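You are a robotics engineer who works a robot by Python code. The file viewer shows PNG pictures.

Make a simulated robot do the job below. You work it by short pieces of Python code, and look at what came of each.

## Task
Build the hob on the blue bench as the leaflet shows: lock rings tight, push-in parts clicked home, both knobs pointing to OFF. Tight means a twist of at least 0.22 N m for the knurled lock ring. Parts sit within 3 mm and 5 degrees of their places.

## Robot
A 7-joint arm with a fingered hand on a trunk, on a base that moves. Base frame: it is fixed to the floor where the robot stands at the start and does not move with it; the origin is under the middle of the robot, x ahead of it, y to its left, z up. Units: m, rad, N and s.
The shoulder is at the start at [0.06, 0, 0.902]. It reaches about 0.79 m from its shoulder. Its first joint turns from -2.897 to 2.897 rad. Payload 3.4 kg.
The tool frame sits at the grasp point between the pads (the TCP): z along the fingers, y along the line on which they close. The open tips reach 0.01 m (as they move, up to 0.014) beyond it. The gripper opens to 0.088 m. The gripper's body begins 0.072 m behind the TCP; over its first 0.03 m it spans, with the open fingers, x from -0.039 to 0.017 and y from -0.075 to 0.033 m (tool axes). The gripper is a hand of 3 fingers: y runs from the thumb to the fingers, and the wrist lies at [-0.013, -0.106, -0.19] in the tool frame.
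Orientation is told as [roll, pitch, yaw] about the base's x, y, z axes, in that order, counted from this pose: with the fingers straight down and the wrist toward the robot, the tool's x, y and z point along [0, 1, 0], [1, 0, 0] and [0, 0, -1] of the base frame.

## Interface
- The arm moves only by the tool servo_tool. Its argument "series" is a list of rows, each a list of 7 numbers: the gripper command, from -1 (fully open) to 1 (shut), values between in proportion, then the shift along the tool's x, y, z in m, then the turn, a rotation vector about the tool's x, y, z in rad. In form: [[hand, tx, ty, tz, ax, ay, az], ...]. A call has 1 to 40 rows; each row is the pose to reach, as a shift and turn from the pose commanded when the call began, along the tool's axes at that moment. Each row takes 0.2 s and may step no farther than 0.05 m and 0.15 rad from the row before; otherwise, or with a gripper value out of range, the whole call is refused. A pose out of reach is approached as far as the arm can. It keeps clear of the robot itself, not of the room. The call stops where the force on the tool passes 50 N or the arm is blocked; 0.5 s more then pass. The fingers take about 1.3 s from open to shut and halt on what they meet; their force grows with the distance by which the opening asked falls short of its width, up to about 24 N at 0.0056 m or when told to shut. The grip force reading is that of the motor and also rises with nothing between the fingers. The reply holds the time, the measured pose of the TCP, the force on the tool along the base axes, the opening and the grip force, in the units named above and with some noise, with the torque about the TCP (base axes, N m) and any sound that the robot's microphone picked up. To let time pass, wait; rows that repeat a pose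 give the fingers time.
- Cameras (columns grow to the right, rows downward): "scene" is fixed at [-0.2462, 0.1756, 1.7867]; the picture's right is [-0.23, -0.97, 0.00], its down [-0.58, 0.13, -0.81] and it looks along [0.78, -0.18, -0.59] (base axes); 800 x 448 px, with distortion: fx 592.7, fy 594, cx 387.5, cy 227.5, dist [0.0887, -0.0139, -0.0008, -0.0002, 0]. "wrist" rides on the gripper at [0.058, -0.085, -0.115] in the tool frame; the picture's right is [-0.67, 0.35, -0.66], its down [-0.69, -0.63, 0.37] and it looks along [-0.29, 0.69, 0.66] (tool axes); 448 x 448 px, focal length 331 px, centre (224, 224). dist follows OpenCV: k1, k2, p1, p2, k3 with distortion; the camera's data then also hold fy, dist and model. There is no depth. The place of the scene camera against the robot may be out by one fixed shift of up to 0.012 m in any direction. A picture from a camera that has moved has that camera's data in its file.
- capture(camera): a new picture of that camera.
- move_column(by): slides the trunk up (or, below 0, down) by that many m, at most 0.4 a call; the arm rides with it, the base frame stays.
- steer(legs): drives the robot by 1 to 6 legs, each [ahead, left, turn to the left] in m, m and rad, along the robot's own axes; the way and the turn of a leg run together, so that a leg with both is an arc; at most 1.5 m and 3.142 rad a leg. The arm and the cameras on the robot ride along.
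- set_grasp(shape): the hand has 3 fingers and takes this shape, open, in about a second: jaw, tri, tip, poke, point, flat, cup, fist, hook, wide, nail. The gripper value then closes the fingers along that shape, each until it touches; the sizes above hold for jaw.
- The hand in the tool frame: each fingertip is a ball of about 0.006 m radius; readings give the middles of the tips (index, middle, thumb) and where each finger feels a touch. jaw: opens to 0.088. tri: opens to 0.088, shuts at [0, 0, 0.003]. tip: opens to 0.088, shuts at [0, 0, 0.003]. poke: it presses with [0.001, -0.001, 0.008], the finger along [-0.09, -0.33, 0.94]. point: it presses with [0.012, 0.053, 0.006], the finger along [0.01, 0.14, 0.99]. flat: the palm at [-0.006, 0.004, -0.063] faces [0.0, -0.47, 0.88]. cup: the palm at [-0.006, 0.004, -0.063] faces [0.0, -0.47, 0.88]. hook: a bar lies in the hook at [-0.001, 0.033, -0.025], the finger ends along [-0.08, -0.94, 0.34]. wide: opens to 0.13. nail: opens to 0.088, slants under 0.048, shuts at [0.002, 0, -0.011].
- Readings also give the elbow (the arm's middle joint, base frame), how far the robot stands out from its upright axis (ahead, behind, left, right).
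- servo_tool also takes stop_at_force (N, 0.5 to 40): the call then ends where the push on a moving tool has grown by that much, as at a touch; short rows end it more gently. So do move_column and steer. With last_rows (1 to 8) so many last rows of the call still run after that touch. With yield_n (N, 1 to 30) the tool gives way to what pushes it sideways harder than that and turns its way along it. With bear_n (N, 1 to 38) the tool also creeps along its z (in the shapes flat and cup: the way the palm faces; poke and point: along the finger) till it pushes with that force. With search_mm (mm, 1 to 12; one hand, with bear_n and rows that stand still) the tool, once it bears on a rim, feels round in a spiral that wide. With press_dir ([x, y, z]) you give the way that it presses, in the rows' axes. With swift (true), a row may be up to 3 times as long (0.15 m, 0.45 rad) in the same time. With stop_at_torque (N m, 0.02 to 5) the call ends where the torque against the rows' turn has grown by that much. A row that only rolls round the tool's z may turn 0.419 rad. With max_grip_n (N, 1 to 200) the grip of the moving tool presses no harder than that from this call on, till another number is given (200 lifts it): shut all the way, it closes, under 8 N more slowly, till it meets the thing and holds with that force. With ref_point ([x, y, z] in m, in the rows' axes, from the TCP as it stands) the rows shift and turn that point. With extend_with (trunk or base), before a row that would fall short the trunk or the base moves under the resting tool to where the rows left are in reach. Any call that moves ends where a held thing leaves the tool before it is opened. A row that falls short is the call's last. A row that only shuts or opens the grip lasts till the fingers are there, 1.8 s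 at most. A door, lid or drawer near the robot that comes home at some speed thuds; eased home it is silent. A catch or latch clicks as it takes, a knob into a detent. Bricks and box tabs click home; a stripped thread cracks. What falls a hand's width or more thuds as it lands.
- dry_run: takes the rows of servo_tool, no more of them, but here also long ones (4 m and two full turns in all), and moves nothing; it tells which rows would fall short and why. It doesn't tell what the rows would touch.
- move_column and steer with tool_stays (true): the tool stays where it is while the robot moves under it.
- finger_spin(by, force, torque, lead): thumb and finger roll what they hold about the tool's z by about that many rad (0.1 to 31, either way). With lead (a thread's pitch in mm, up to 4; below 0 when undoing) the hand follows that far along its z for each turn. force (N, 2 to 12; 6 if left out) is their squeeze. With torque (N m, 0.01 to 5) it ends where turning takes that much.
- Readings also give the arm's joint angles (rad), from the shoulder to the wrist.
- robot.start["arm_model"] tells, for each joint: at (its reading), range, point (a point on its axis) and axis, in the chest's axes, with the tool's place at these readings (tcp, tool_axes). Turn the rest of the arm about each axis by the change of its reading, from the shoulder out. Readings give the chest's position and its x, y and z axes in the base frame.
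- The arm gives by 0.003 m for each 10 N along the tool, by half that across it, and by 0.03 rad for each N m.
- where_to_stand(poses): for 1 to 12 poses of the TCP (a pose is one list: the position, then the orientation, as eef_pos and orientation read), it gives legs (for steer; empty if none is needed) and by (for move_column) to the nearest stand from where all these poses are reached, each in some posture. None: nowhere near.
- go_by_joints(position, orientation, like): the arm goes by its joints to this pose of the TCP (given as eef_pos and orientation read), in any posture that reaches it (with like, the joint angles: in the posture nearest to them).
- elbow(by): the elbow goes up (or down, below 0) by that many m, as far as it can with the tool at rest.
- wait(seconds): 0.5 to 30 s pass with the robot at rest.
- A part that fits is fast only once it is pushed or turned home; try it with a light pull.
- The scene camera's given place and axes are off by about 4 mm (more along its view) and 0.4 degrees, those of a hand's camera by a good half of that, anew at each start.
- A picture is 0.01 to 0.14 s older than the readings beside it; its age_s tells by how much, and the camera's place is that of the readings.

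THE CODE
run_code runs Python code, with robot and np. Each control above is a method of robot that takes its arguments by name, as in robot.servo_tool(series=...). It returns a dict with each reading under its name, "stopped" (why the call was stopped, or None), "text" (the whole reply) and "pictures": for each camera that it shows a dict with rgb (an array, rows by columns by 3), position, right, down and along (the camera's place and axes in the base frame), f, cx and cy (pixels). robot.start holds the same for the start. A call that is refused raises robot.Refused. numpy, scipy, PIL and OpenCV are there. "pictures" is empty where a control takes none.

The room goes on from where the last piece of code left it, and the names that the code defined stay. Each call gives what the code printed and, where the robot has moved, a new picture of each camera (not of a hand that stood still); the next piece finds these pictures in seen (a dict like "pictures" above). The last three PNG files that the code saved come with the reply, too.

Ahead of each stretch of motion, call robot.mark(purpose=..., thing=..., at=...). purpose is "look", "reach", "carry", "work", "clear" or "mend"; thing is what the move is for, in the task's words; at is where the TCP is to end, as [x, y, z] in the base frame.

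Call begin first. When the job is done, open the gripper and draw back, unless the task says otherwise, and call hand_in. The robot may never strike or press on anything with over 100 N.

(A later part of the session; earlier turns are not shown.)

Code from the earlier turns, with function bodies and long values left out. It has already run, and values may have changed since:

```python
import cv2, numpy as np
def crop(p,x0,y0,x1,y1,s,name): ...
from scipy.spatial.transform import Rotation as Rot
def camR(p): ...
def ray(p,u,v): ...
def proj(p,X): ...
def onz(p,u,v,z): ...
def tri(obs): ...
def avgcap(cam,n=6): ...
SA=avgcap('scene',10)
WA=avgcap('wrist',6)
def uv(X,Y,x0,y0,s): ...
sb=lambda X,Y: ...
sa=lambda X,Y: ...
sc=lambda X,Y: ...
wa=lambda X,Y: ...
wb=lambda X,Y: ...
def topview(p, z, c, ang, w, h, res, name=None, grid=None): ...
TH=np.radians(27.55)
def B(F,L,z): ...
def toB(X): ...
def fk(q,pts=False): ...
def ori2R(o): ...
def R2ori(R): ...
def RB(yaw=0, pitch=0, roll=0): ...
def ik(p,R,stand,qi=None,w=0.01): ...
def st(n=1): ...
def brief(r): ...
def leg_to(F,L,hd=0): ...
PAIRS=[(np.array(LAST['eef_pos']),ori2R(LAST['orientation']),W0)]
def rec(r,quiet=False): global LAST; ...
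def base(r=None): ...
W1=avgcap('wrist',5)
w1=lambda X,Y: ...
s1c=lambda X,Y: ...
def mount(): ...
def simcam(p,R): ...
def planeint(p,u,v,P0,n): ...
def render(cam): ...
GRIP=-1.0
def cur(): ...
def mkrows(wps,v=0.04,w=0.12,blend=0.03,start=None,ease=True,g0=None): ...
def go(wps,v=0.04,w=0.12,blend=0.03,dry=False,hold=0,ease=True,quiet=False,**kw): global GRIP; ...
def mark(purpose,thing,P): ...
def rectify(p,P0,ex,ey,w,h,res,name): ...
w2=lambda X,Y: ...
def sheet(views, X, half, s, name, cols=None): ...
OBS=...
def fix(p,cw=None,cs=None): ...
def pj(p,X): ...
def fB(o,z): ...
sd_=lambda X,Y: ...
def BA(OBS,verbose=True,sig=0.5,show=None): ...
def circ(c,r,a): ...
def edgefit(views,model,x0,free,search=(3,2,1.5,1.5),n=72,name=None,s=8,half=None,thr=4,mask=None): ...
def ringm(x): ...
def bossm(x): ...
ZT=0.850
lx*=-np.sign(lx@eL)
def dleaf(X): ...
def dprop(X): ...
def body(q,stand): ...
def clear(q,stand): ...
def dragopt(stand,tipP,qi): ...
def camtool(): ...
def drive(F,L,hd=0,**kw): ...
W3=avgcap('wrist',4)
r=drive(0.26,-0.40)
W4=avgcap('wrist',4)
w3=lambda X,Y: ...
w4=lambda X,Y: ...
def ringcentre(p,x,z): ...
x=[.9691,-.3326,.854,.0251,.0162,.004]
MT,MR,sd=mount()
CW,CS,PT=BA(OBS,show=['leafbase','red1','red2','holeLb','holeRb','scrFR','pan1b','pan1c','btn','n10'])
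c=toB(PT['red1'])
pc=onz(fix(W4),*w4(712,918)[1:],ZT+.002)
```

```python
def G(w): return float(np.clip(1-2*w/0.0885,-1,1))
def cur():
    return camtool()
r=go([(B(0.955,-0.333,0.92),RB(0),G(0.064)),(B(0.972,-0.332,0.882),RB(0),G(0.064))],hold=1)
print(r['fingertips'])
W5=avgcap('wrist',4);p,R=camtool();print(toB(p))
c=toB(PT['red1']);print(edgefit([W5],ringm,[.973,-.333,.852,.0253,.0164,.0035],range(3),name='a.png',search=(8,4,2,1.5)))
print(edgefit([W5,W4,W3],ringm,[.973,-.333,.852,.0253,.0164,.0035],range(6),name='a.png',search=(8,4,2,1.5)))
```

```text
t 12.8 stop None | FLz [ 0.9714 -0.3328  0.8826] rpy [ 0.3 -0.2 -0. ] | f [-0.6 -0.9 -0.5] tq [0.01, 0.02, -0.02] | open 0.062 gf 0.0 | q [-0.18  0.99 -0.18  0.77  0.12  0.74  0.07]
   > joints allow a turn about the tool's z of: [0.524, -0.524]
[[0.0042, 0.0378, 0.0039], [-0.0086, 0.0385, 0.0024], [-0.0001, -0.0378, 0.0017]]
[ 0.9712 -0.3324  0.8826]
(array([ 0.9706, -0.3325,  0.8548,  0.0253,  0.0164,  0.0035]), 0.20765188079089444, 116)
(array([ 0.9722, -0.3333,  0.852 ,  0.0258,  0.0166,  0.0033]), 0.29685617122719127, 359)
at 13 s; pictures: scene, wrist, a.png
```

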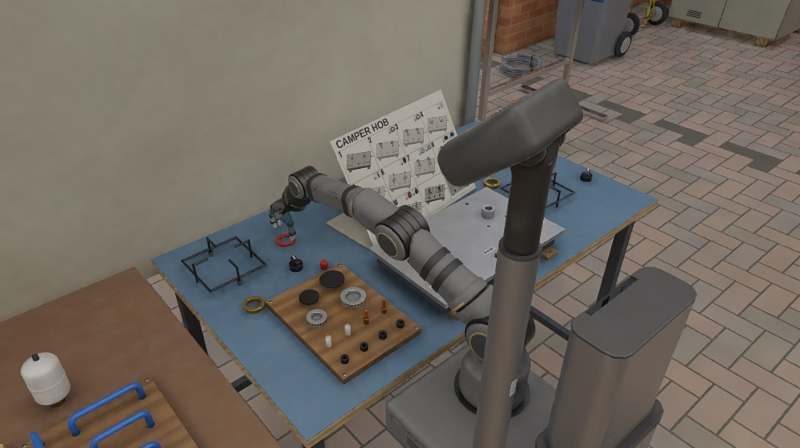

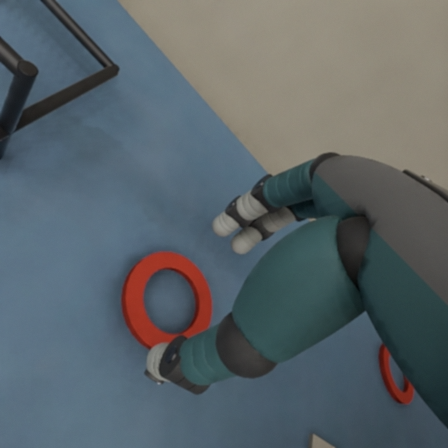

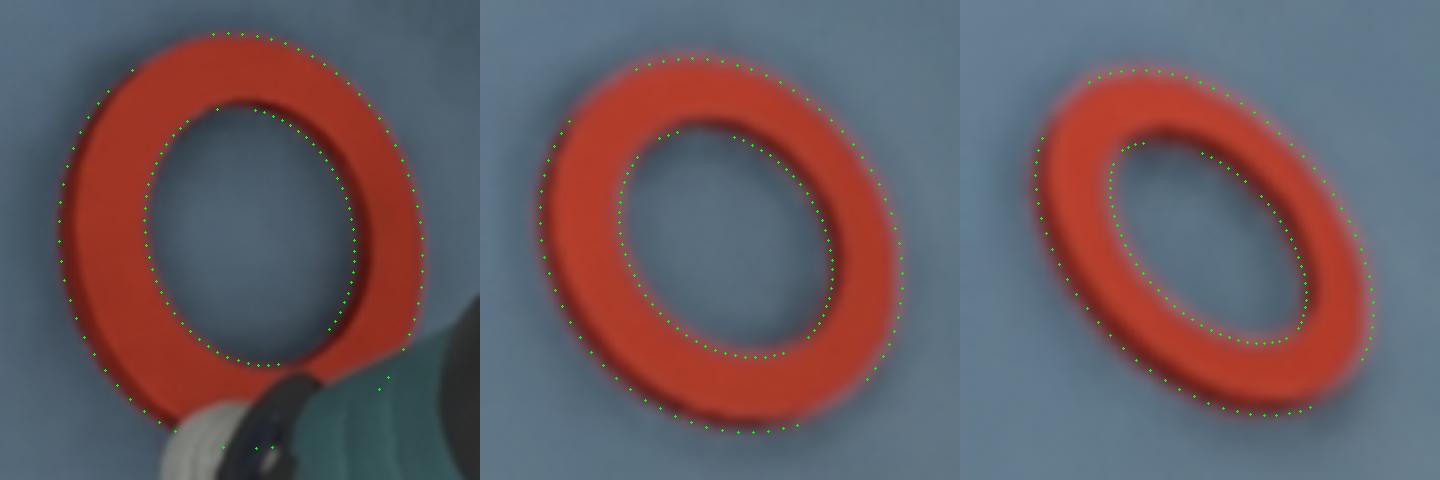

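```python
def rel(rows,quiet=False,**kw):
    global GRIP
    rows=[[float(x) for x in r] for r in rows]
    r=robot.servo_tool(series=rows,**kw);GRIP=rows[-1][0];return rec(r,quiet)
def still(g,n=1): return [[g,0,0,0,0,0,0]]*n
r=go([(B(0.9718,-0.3322,0.864),RB(0))],v=0.012)
r=rel(still(GRIP,3),bear_n=3);print(r['fingertips'],toB(camtool()[0]))
W6=avgcap('wrist',3)
r=rel(still(1,1),bear_n=3,max_grip_n=6);print(r['fingertips'],toB(camtool()[0]))
W7=avgcap('wrist',3);crop(W7,100,150,300,400,5,'a.png')
```

```text
t 14.2 stop None | FLz [ 0.9726 -0.3314  0.8649] rpy [-0.3  0.2 -0. ] | f [-0.1 -0.   0.9] tq [-0.03, 0.01, -0.02] | open 0.062 gf 0.1 | q [-0.18  1.02 -0.19  0.78  0.12  0.71  0.07]
   > joints allow a turn about the tool's z of: [0.524, -0.524]
t 15.1 stop None | FLz [ 0.9722 -0.3311  0.8612] rpy [-0.3  0.2 -0. ] | f [ 0.1  0.3 -1.1] tq [0.02, -0.01, -0.03] | open 0.062 gf 0.0 | q [-0.18  1.02 -0.19  0.78  0.11  0.7   0.08]
   > mean force: [0.09, -0.06, -0.17]
   > joints allow a turn about the tool's z of: [0.524, -0.524]
[[0.0042, 0.0378, 0.0039], [-0.0086, 0.0385, 0.0024], [-0.0001, -0.0378, 0.0017]] [ 0.9722 -0.3314  0.8601]
t 16.9 stop None | FLz [ 0.972  -0.3311  0.8611] rpy [-0.3  0.2 -0. ] | f [0.1 0.2 3.2] tq [-0.02, 0.05, 0.02] | open 0.043 gf 4.9 | q [-0.18  1.03 -0.19  0.78  0.11  0.7   0.08]
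   > touch: [[0.0043, 0.0243, 0.0049], [-0.0087, 0.023, 0.0053], [-0.0002, -0.0234, 0.0062]]
   > joints allow a turn about the tool's z of: [0.524, -0.524]
[[0.0047, 0.0282, 0.0032], [-0.0088, 0.0278, 0.0031], [-0.0001, -0.0273, 0.0026]] [ 0.9719 -0.3315  0.86  ]
at 17 s; pictures: scene, wrist, a.png
```

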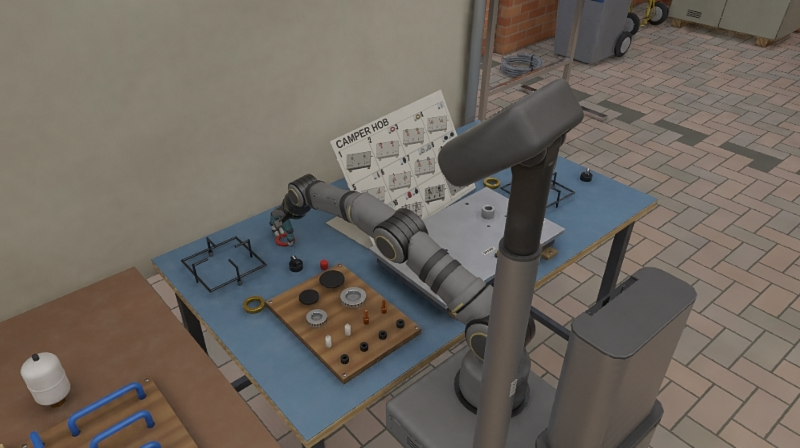

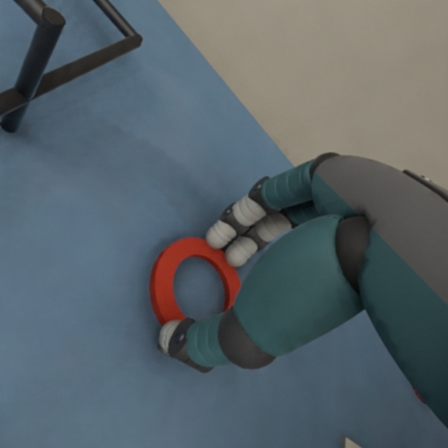

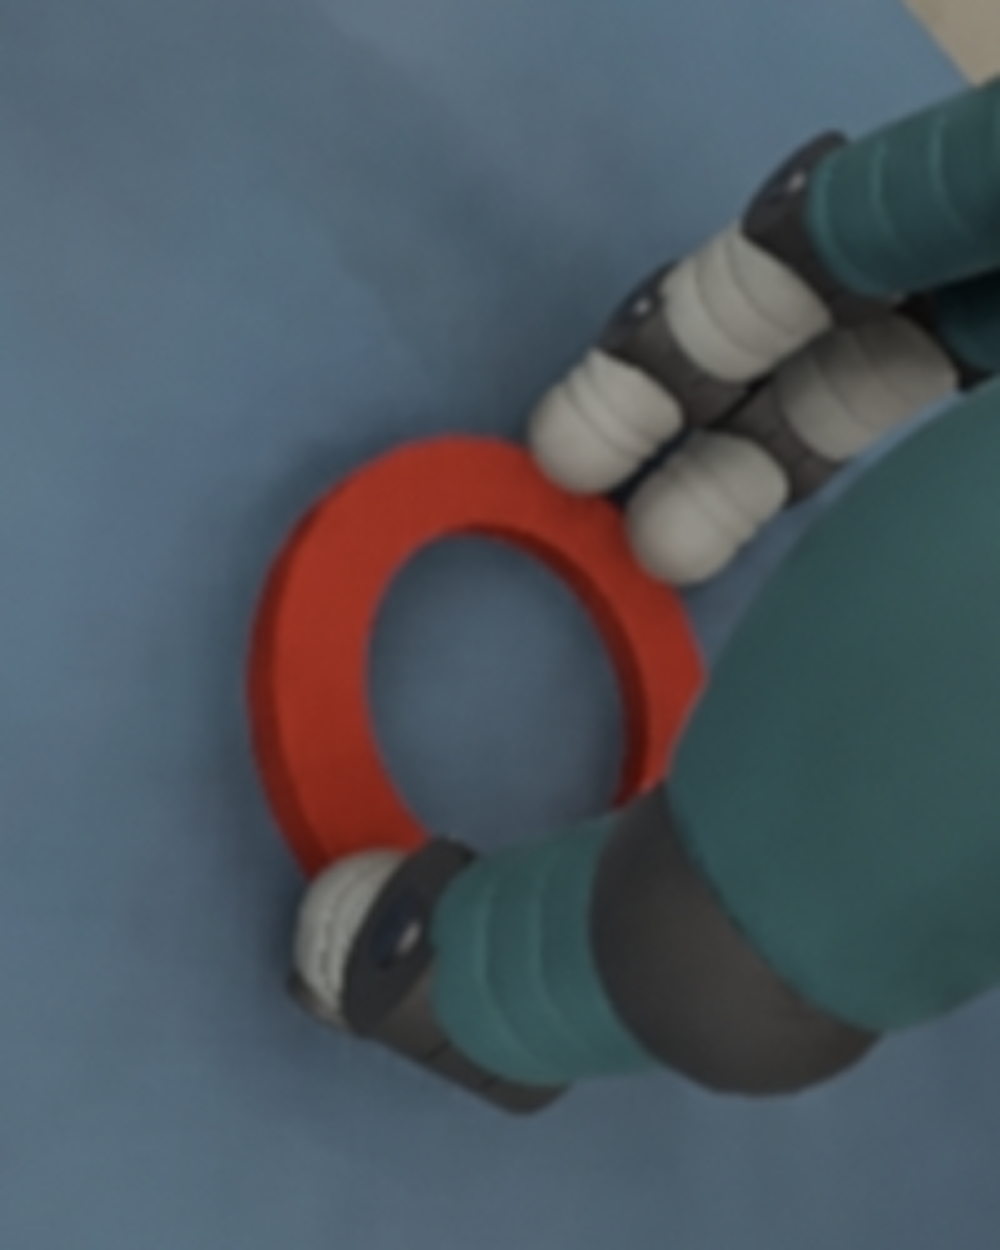

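```python
mark('carry','red gasket',B(0.652,-0.747,0.92))
r=rel([[1,0,0,-0.004,0,0,0],[1,0,0,-0.012,0,0,0],[1,0,0,-0.02,0,0,0],[1,0,0,-0.03,0,0,0]]);print(r['fingertips'],toB(camtool()[0]))
W8=avgcap('wrist',3);crop(W8,100,150,300,400,5,'a.png')
```

```text
t 18.1 stop stopped in row 4: the held thing left the tool; the commanded pose is now the measured one | FLz [ 0.9712 -0.3316  0.8715] rpy [-0.3  0.2 -0. ] | f [0.2 0.2 0.2] tq [0.0, 0.01, -0.01] | open 0.0255 gf 0.1 | q [-0.18  1.02 -0.18  0.77  0.11  0.73  0.07]
   > joints allow a turn about the tool's z of: [0.524, -0.524]
   > stopped in row 4: the held thing left the tool; the commanded pose is now the measured one
[[0.005, 0.0192, 0.0033], [-0.0096, 0.019, 0.0039], [-0.0002, -0.0186, 0.0036]] [ 0.9717 -0.3324  0.8706]
at 18 s; pictures: scene, wrist, a.png
```

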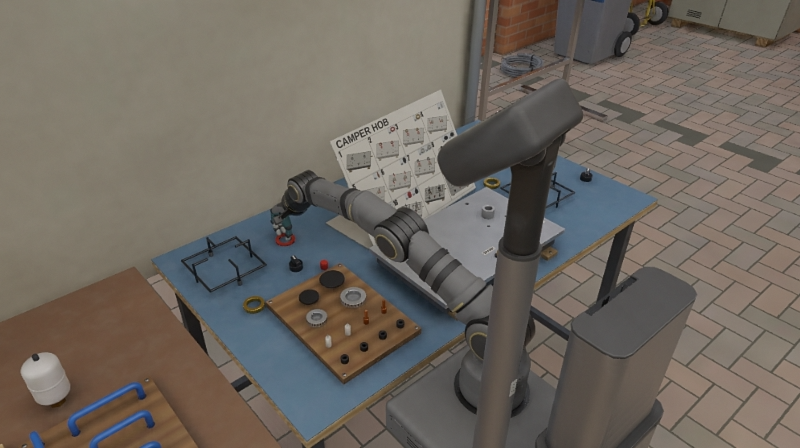

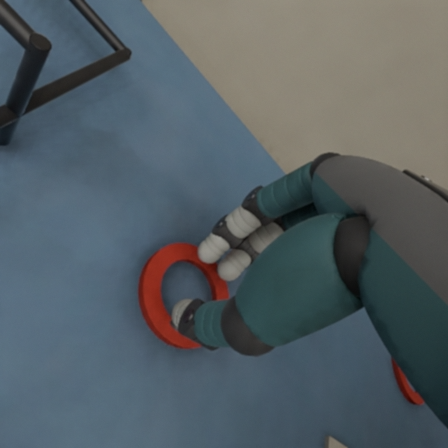

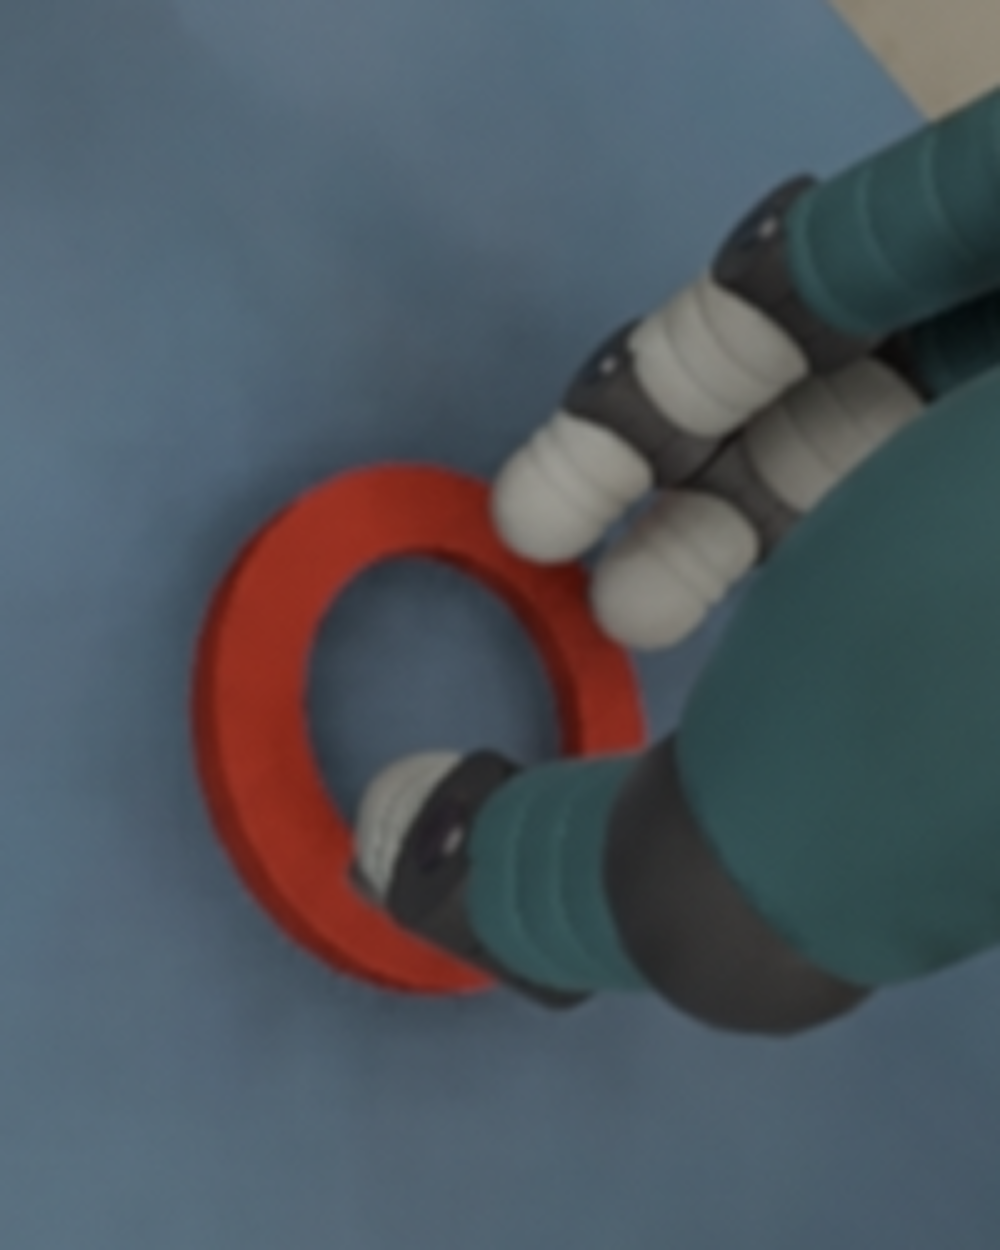

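```python
x,e,n=edgefit([W8],ringm,[.972,-.333,.854,.0253,.0164,.0035],[0,1],name='a.png',search=(8,4,2,1.5));print(x,e)
print(edgefit([W6],ringm,[.972,-.333,.854,.0253,.0164,.0035],[0,1],search=(8,4,2,1.5)))
print(edgefit([W5,W6],ringm,[.972,-.333,.854,.0253,.0164,.0035],range(6),search=(8,4,2,1.5)))
mark('mend','red gasket',B(x[0],x[1],0.858))
r=go([(B(x[0]+.0005,x[1]+.001,0.870),RB(0),G(0.06)),(B(x[0]+.0005,x[1]+.001,0.8695),RB(0),G(0.06)),(B(x[0]+.0005,x[1]+.001,0.861),RB(0),G(0.06))],v=0.004,ease=False,blend=0,hold=1)
print(r['fingertips'],toB(camtool()[0]))
r=rel(still(GRIP,6),bear_n=6);print(r['fingertips'],toB(camtool()[0]))
```

```text
[ 0.9737 -0.334   0.854   0.0253  0.0164  0.0035] 0.3017168944718156
(array([ 0.9713, -0.3329,  0.854 ,  0.0253,  0.0164,  0.0035]), 0.19458406875635603, 104)
(array([ 0.9703, -0.3322,  0.8554,  0.0252,  0.0162,  0.0032]), 0.2084530235503121, 219)
t 19.2 stop None | FLz [ 0.9759 -0.3324  0.86  ] rpy [ 0.1 -0.1 -0.1] | f [-0.9  0.  -0.7] tq [0.0, -0.02, -0.03] | open 0.0613 gf 0.1 | q [-0.18  1.04 -0.18  0.76  0.12  0.71  0.07]
   > joints allow a turn about the tool's z of: [0.524, -0.524]
[[0.0058, 0.0353, 0.0045], [-0.0085, 0.0356, 0.003], [-0.0004, -0.0365, 0.0036]] [ 0.9757 -0.3309  0.8609]
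t 21.0 stop None | FLz [ 0.9754 -0.3323  0.8596] rpy [ 0.1 -0.6 -0. ] | f [0.9 0.4 6.2] tq [-0.06, 0.1, -0.03] | open 0.0598 gf 0.0 | q [-0.18  1.03 -0.18  0.77  0.12  0.69  0.07]
   > mean force: [0.23, 0.3, 4.73]
   > touch: [-, [-0.0084, 0.0362, 0.0095], [0.0035, -0.0392, 0.0086]]
   > joints allow a turn about the tool's z of: [0.524, -0.524]
[[0.0058, 0.0353, 0.0045], [-0.0085, 0.0356, 0.003], [-0.0006, -0.0355, 0.0023]] [ 0.9759 -0.3316  0.8605]
at 21 s; pictures: scene, wrist, a.png
```

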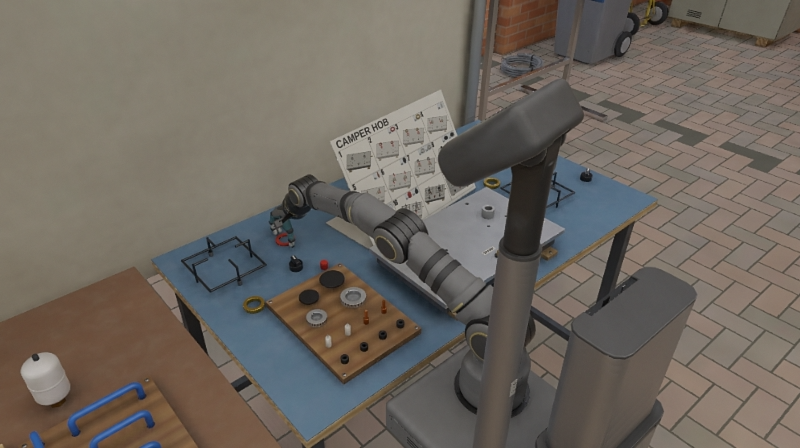

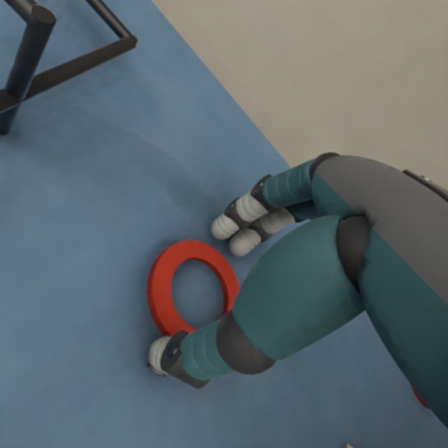

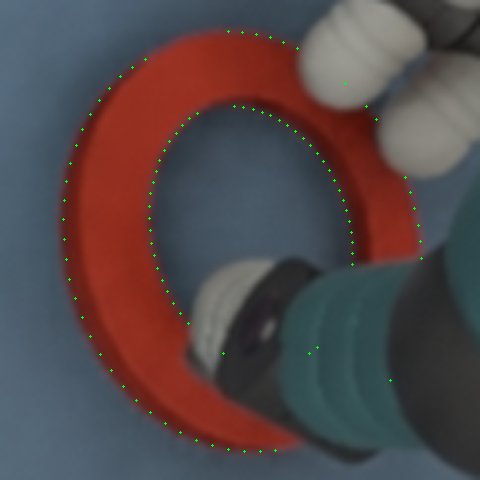

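```python
ZT=0.851
r=rel([[GRIP,0,0,-0.005,0,0,0],[GRIP,0,0,-0.010,0,0,0]])
r=rec(robot.set_grasp(shape='nail'));GRIP=-1;print(r['fingertips'])
r=rel(still(G(0.057),1));print(r['fingertips'],toB(camtool()[0]))
W9=avgcap('wrist',3);crop(W9,100,150,300,400,5,'a.png')
x,e,n=edgefit([W9],ringm,[.972,-.333,.8545,.0253,.0164,.0035],[0,1],search=(8,4,2,1.5));print(x,e)
```

```text
t 21.9 stop None | FLz [ 0.9755 -0.3307  0.8655] rpy [ 0.2 -0.1 -0. ] | f [ 0.1 -0.4  0. ] tq [-0.05, -0.04, 0.03] | open 0.0624 gf 0.1 | q [-0.18  1.04 -0.18  0.74  0.12  0.72  0.07]
   > joints allow a turn about the tool's z of: [0.524, -0.524]
t 22.8 stop None | FLz [ 0.9756 -0.3307  0.8656] rpy [ 0.2 -0.1 -0. ] | f [-0.3 -0.1  0.2] tq [0.01, 0.02, -0.01] | open 0.0828 gf 0.0 | q [-0.18  1.04 -0.18  0.74  0.12  0.72  0.07]
[[-0.0001, 0.0483, 0.0021], [-0.0073, -0.0031, -0.037], [0.0, -0.0499, 0.001]]
t 24.2 stop None | FLz [ 0.9756 -0.3307  0.8655] rpy [ 0.2 -0.1 -0. ] | f [ 0.2  0.7 -0.3] tq [0.0, -0.01, 0.01] | open 0.0579 gf 0.0 | q [-0.18  1.04 -0.18  0.74  0.12  0.72  0.07]
   > mean force: [0.19, -0.1, 0.08]
   > joints allow a turn about the tool's z of: [0.524, -0.524]
[[0.0003, 0.0312, -0.0043], [-0.0081, -0.0035, -0.0422], [0.0005, -0.0298, -0.0058]] [ 0.9766 -0.3302  0.8658]
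[ 0.9747 -0.3323  0.8545  0.0253  0.0164  0.0035] 0.19686611497609513
at 24 s; pictures: scene, wrist, a.png
```

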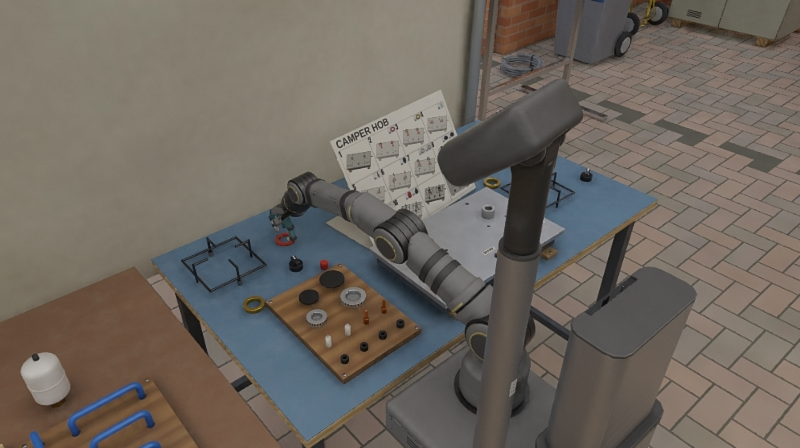

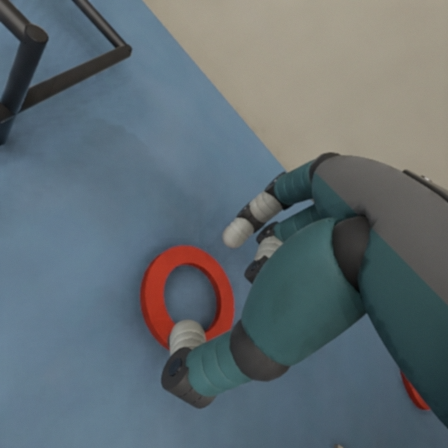

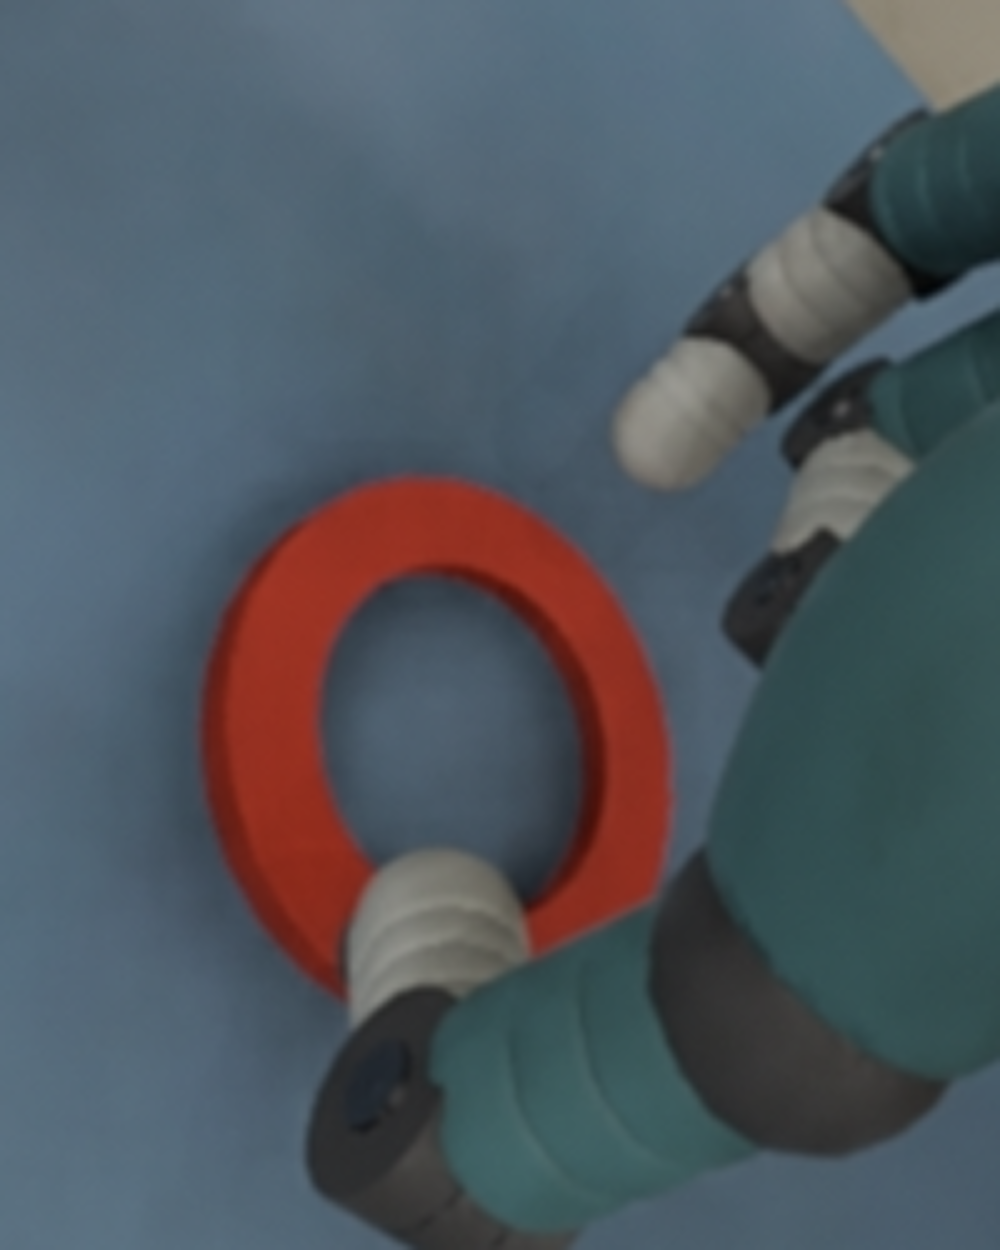

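```python
g=G(0.063)
r=rel([[g,-0.0025,-0.0026,0.002,0,0,0],[g,-0.0025,-0.0026,0.006,0,0,0],[g,-0.0025,-0.0026,0.009,0,0,0],[g,-0.0025,-0.0026,0.010,0,0,0]]);print(r['fingertips'],toB(camtool()[0]))
r=rel(still(GRIP,6),bear_n=7);print(r['fingertips'],toB(camtool()[0]))
W10=avgcap('wrist',3);crop(W10,100,150,300,400,5,'a.png')
```

```text
t 25.5 stop None | FLz [ 0.9719 -0.3337  0.8549] rpy [ 0.2 -0.1 -0. ] | f [-0.2 -1.3 -0.3] tq [-0.03, 0.01, 0.03] | open 0.0632 gf 0.1 | q [-0.18  1.02 -0.18  0.8   0.12  0.68  0.07]
   > joints allow a turn about the tool's z of: [0.524, -0.524]
[[-0.0004, 0.0368, -0.0014], [-0.0079, -0.0028, -0.0406], [0.0003, -0.0378, -0.0027]] [ 0.9724 -0.3342  0.8557]
t 27.0 stop None | FLz [ 0.972  -0.3341  0.8549] rpy [ 0.2 -0.1 -0. ] | f [-0.4  0.3  8.3] tq [-0.15, 0.24, -0.04] | open 0.0622 gf 0.1 | q [-0.17  1.03 -0.18  0.8   0.12  0.68  0.06]
   > mean force: [-0.92, 0.29, 5.68]
   > touch: [-, -, [-0.0029, -0.0389, 0.0049]]
   > joints allow a turn about the tool's z of: [0.524, -0.524]
[[-0.0003, 0.0374, -0.0029], [-0.0079, -0.0028, -0.0406], [0.0003, -0.0378, -0.0027]] [ 0.9721 -0.3346  0.8551]
at 27 s; pictures: scene, wrist, a.png
```

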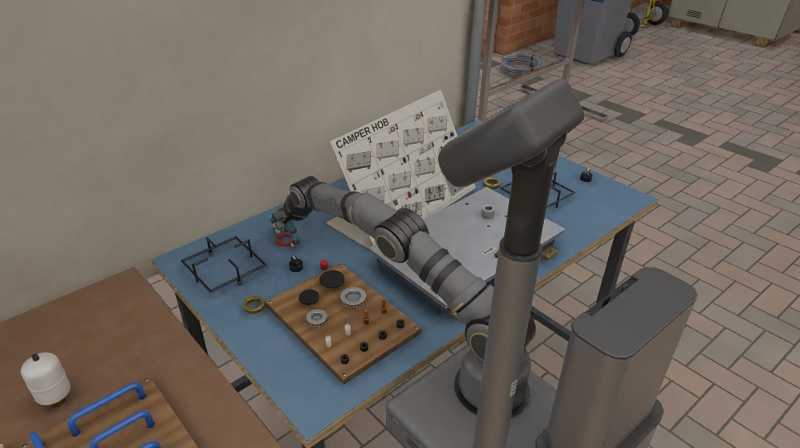

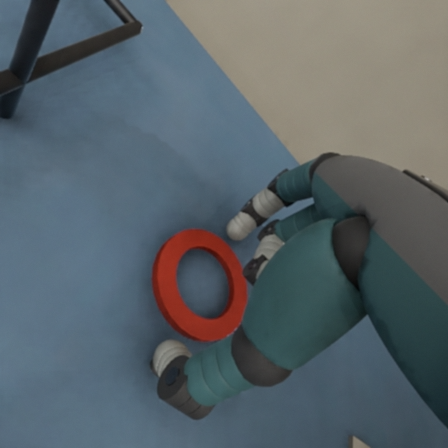

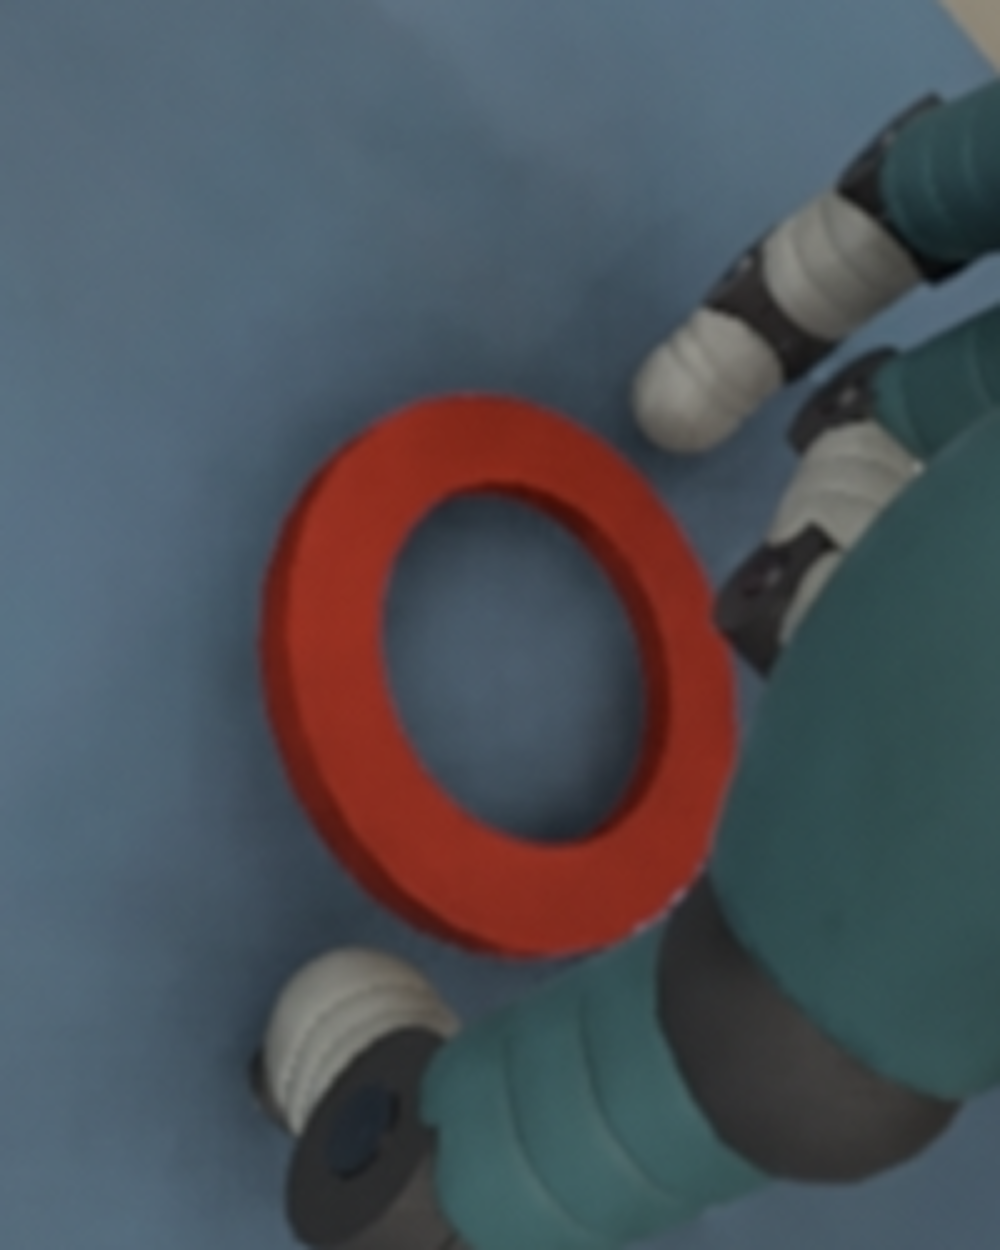

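```python
x,e,n=edgefit([W10],ringm,[.972,-.333,.8545,.0253,.0164,.0035],[0,1],search=(8,4,2,1.5));p,R=camtool();print(x,e,toB(p))
d=R.T@(B(x[0]-0.0209,x[1],0)-p*[1,1,0]);print(d)
g=G(0.019);dx=d[0]-0.001;dy=d[1]
r=rel([[GRIP,0,0,-0.006,0,0,0],[G(0.05),dx*.2,dy*.2,-0.011,0,0,0],[G(0.035),dx*.6,dy*.6,-0.011,0,0,0],[g,dx*.9,dy*.9,-0.008,0,0,0],[g,dx,dy,-0.004,0,0,0],[g,dx,dy,-0.002,0,0,0]]);print(r['fingertips'],toB(camtool()[0]))
W11=avgcap('wrist',3);crop(W11,100,150,300,400,5,'a.png')
x,e,n=edgefit([W11],ringm,[.972,-.333,.8545,.0253,.0164,.0035],[0,1],search=(8,4,2,1.5));print(x,e)
```

```text
[ 0.9737 -0.3337  0.8545  0.0253  0.0164  0.0035] 0.19836836632519508 [ 0.9721 -0.3346  0.8551]
[ 0.0009 -0.0192  0.    ]
t 28.8 stop None | FLz [ 0.9526 -0.3339  0.8535] rpy [ 0.2 -0.1 -0. ] | f [-0.7 -0.2  0. ] tq [0.02, 0.01, -0.01] | open 0.0229 gf 1.6 | q [-0.2   0.91 -0.18  1.01  0.11  0.58  0.06]
   > joints allow a turn about the tool's z of: [0.698, -0.698]
[[0.0018, 0.0152, -0.0109], [-0.0078, -0.0034, -0.0408], [0.0008, -0.0188, -0.0115]] [ 0.9526 -0.3329  0.8535]
[ 0.9728 -0.3324  0.8545  0.0253  0.0164  0.0035] 0.30842652420872113
at 29 s; pictures: scene, wrist, a.png
```

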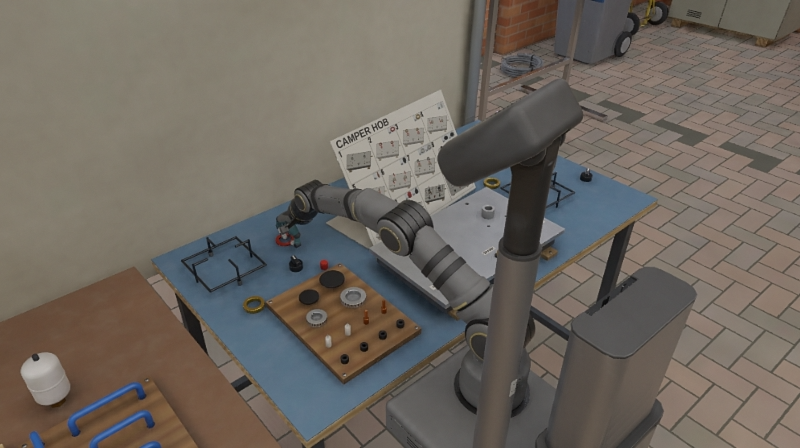

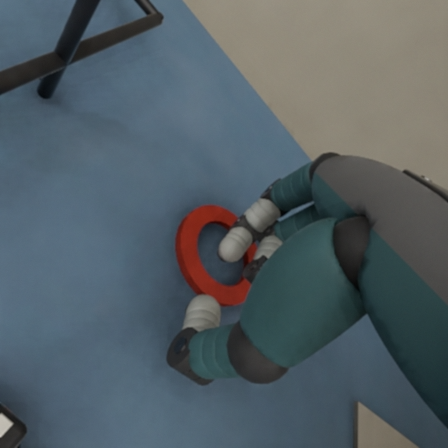

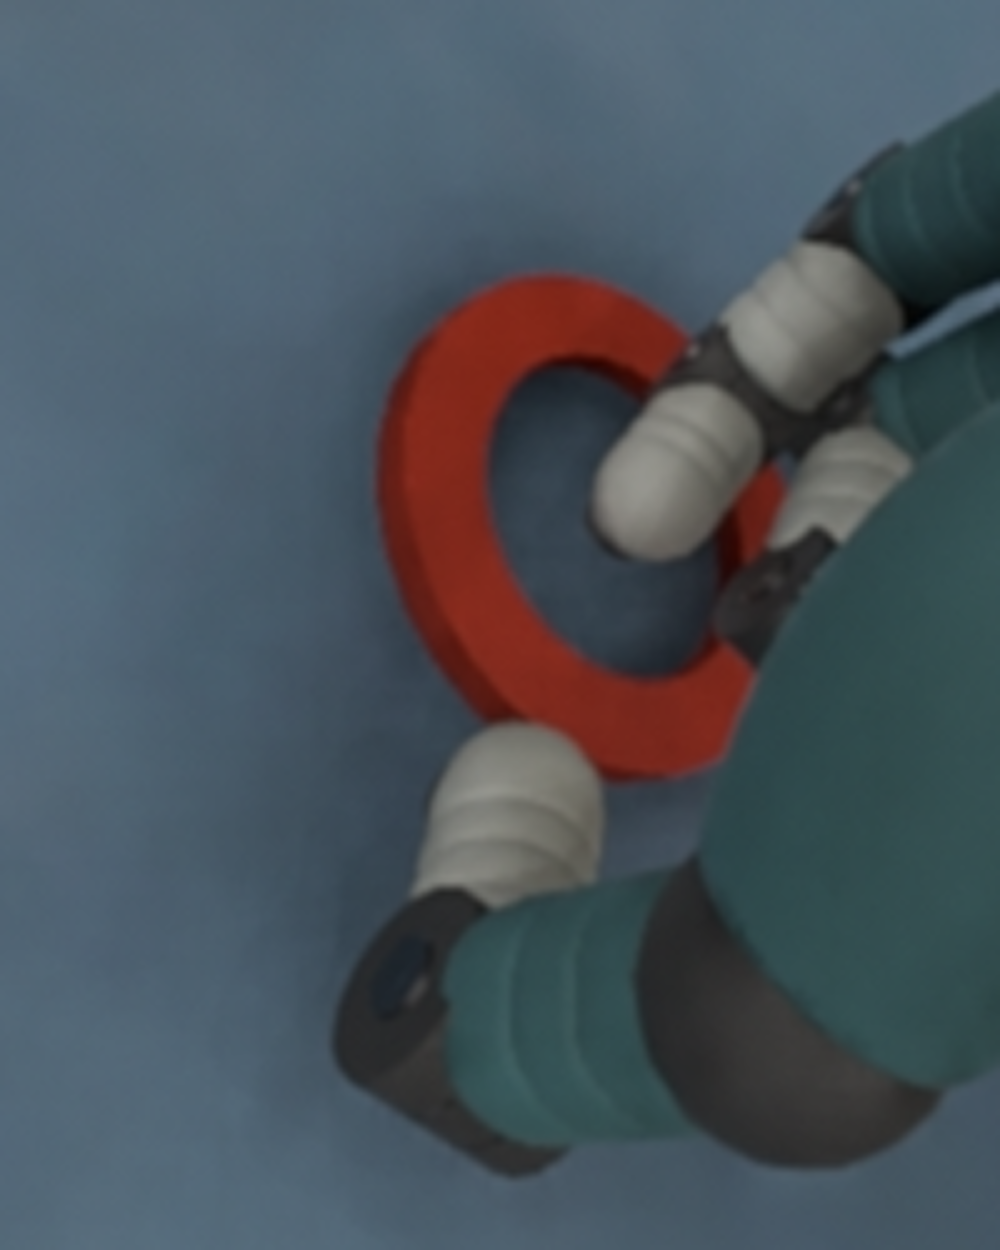

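```python
r=rel([[GRIP,0,0,0.003,0,0,0],[GRIP,0,0,0.005,0,0,0]]+[[GRIP,0,0,0.005,0,0,0]]*4,bear_n=3);print(r['fingertips'],toB(camtool()[0]))
```

```text
t 30.6 stop None | FLz [ 0.9523 -0.3344  0.8435] rpy [ 0.1 -0.3 -0. ] | f [0.1 1.1 3.4] tq [0.02, -0.01, 0.0] | open 0.02 gf 0.0 | q [-0.2   0.92 -0.18  1.02  0.11  0.56  0.06]
   > mean force: [0.38, 0.47, 2.74]
   > touch: [[0.005, 0.0118, -0.0047], -, -]
   > joints allow a turn about the tool's z of: [0.873, -0.698]
[[0.002, 0.0164, -0.011], [-0.0073, -0.0029, -0.0403], [0.0013, -0.0156, -0.0118]] [ 0.9539 -0.3339  0.8453]
at 31 s; pictures: scene, wrist
```

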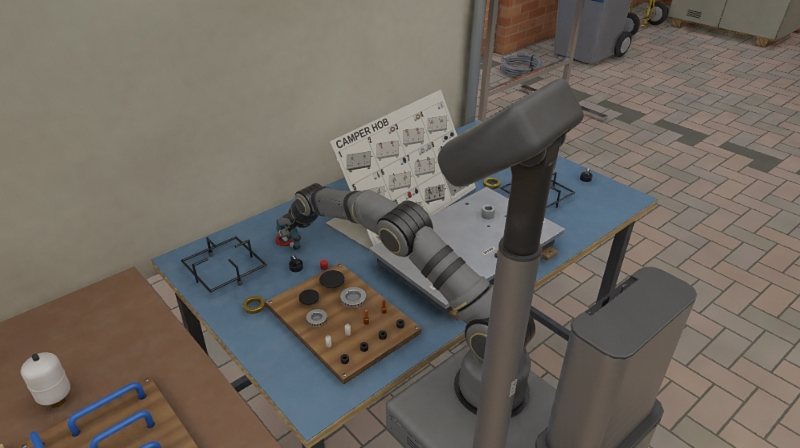

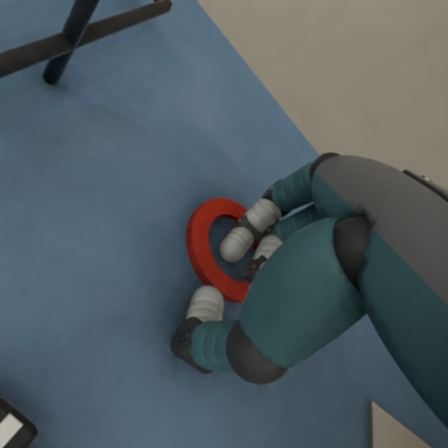

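```python
r=rel(still(1,1),bear_n=4,max_grip_n=5);print(r['fingertips'],toB(camtool()[0]))
mark('carry','red gasket',B(0.631,-0.747,0.93))
r=rel([[1,0,0,-0.008,0,0,0],[1,0,0,-0.016,0,0,0],[1,0,0,-0.024,0,0,0],[1,0,0,-0.032,0,0,0]]);print(r['fingertips'],toB(camtool()[0]))
W12=avgcap('wrist',4);crop(W12,130,150,300,360,6,'a.png')
```

```text
t 31.4 stop None | FLz [ 0.9523 -0.3348  0.8437] rpy [ 0.1 -0.3 -0. ] | f [ 1.1 -0.7  3. ] tq [0.02, 0.03, -0.03] | open 0.0094 gf 0.0 | q [-0.19  0.92 -0.18  1.02  0.11  0.56  0.06]
   > touch: [[0.0058, 0.0045, -0.0058], -, [0.0013, -0.0091, -0.0059]]
   > joints allow a turn about the tool's z of: [0.873, -0.698]
[[0.0029, 0.0081, -0.011], [-0.0073, -0.0029, -0.0403], [0.0016, -0.0103, -0.0128]] [ 0.9538 -0.3343  0.8455]
t 32.8 stop None | FLz [ 0.9522 -0.3341  0.8754] rpy [ 0.1 -0.1 -0.2] | f [-0.5  1.  -0.3] tq [-0.02, 0.01, 0.02] | open 0.0039 gf 5.3 | q [-0.2   0.88 -0.18  0.99  0.11  0.63  0.06]
   > touch: [[0.0008, 0.0019, -0.0077], -, [-0.0009, -0.0062, -0.0073]]
   > joints allow a turn about the tool's z of: [0.698, -0.698]
[[0.0025, 0.0068, -0.0112], [-0.007, -0.0029, -0.0465], [0.0017, -0.0097, -0.0124]] [ 0.9517 -0.3339  0.8756]
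at 33 s; pictures: scene, wrist, a.png
```

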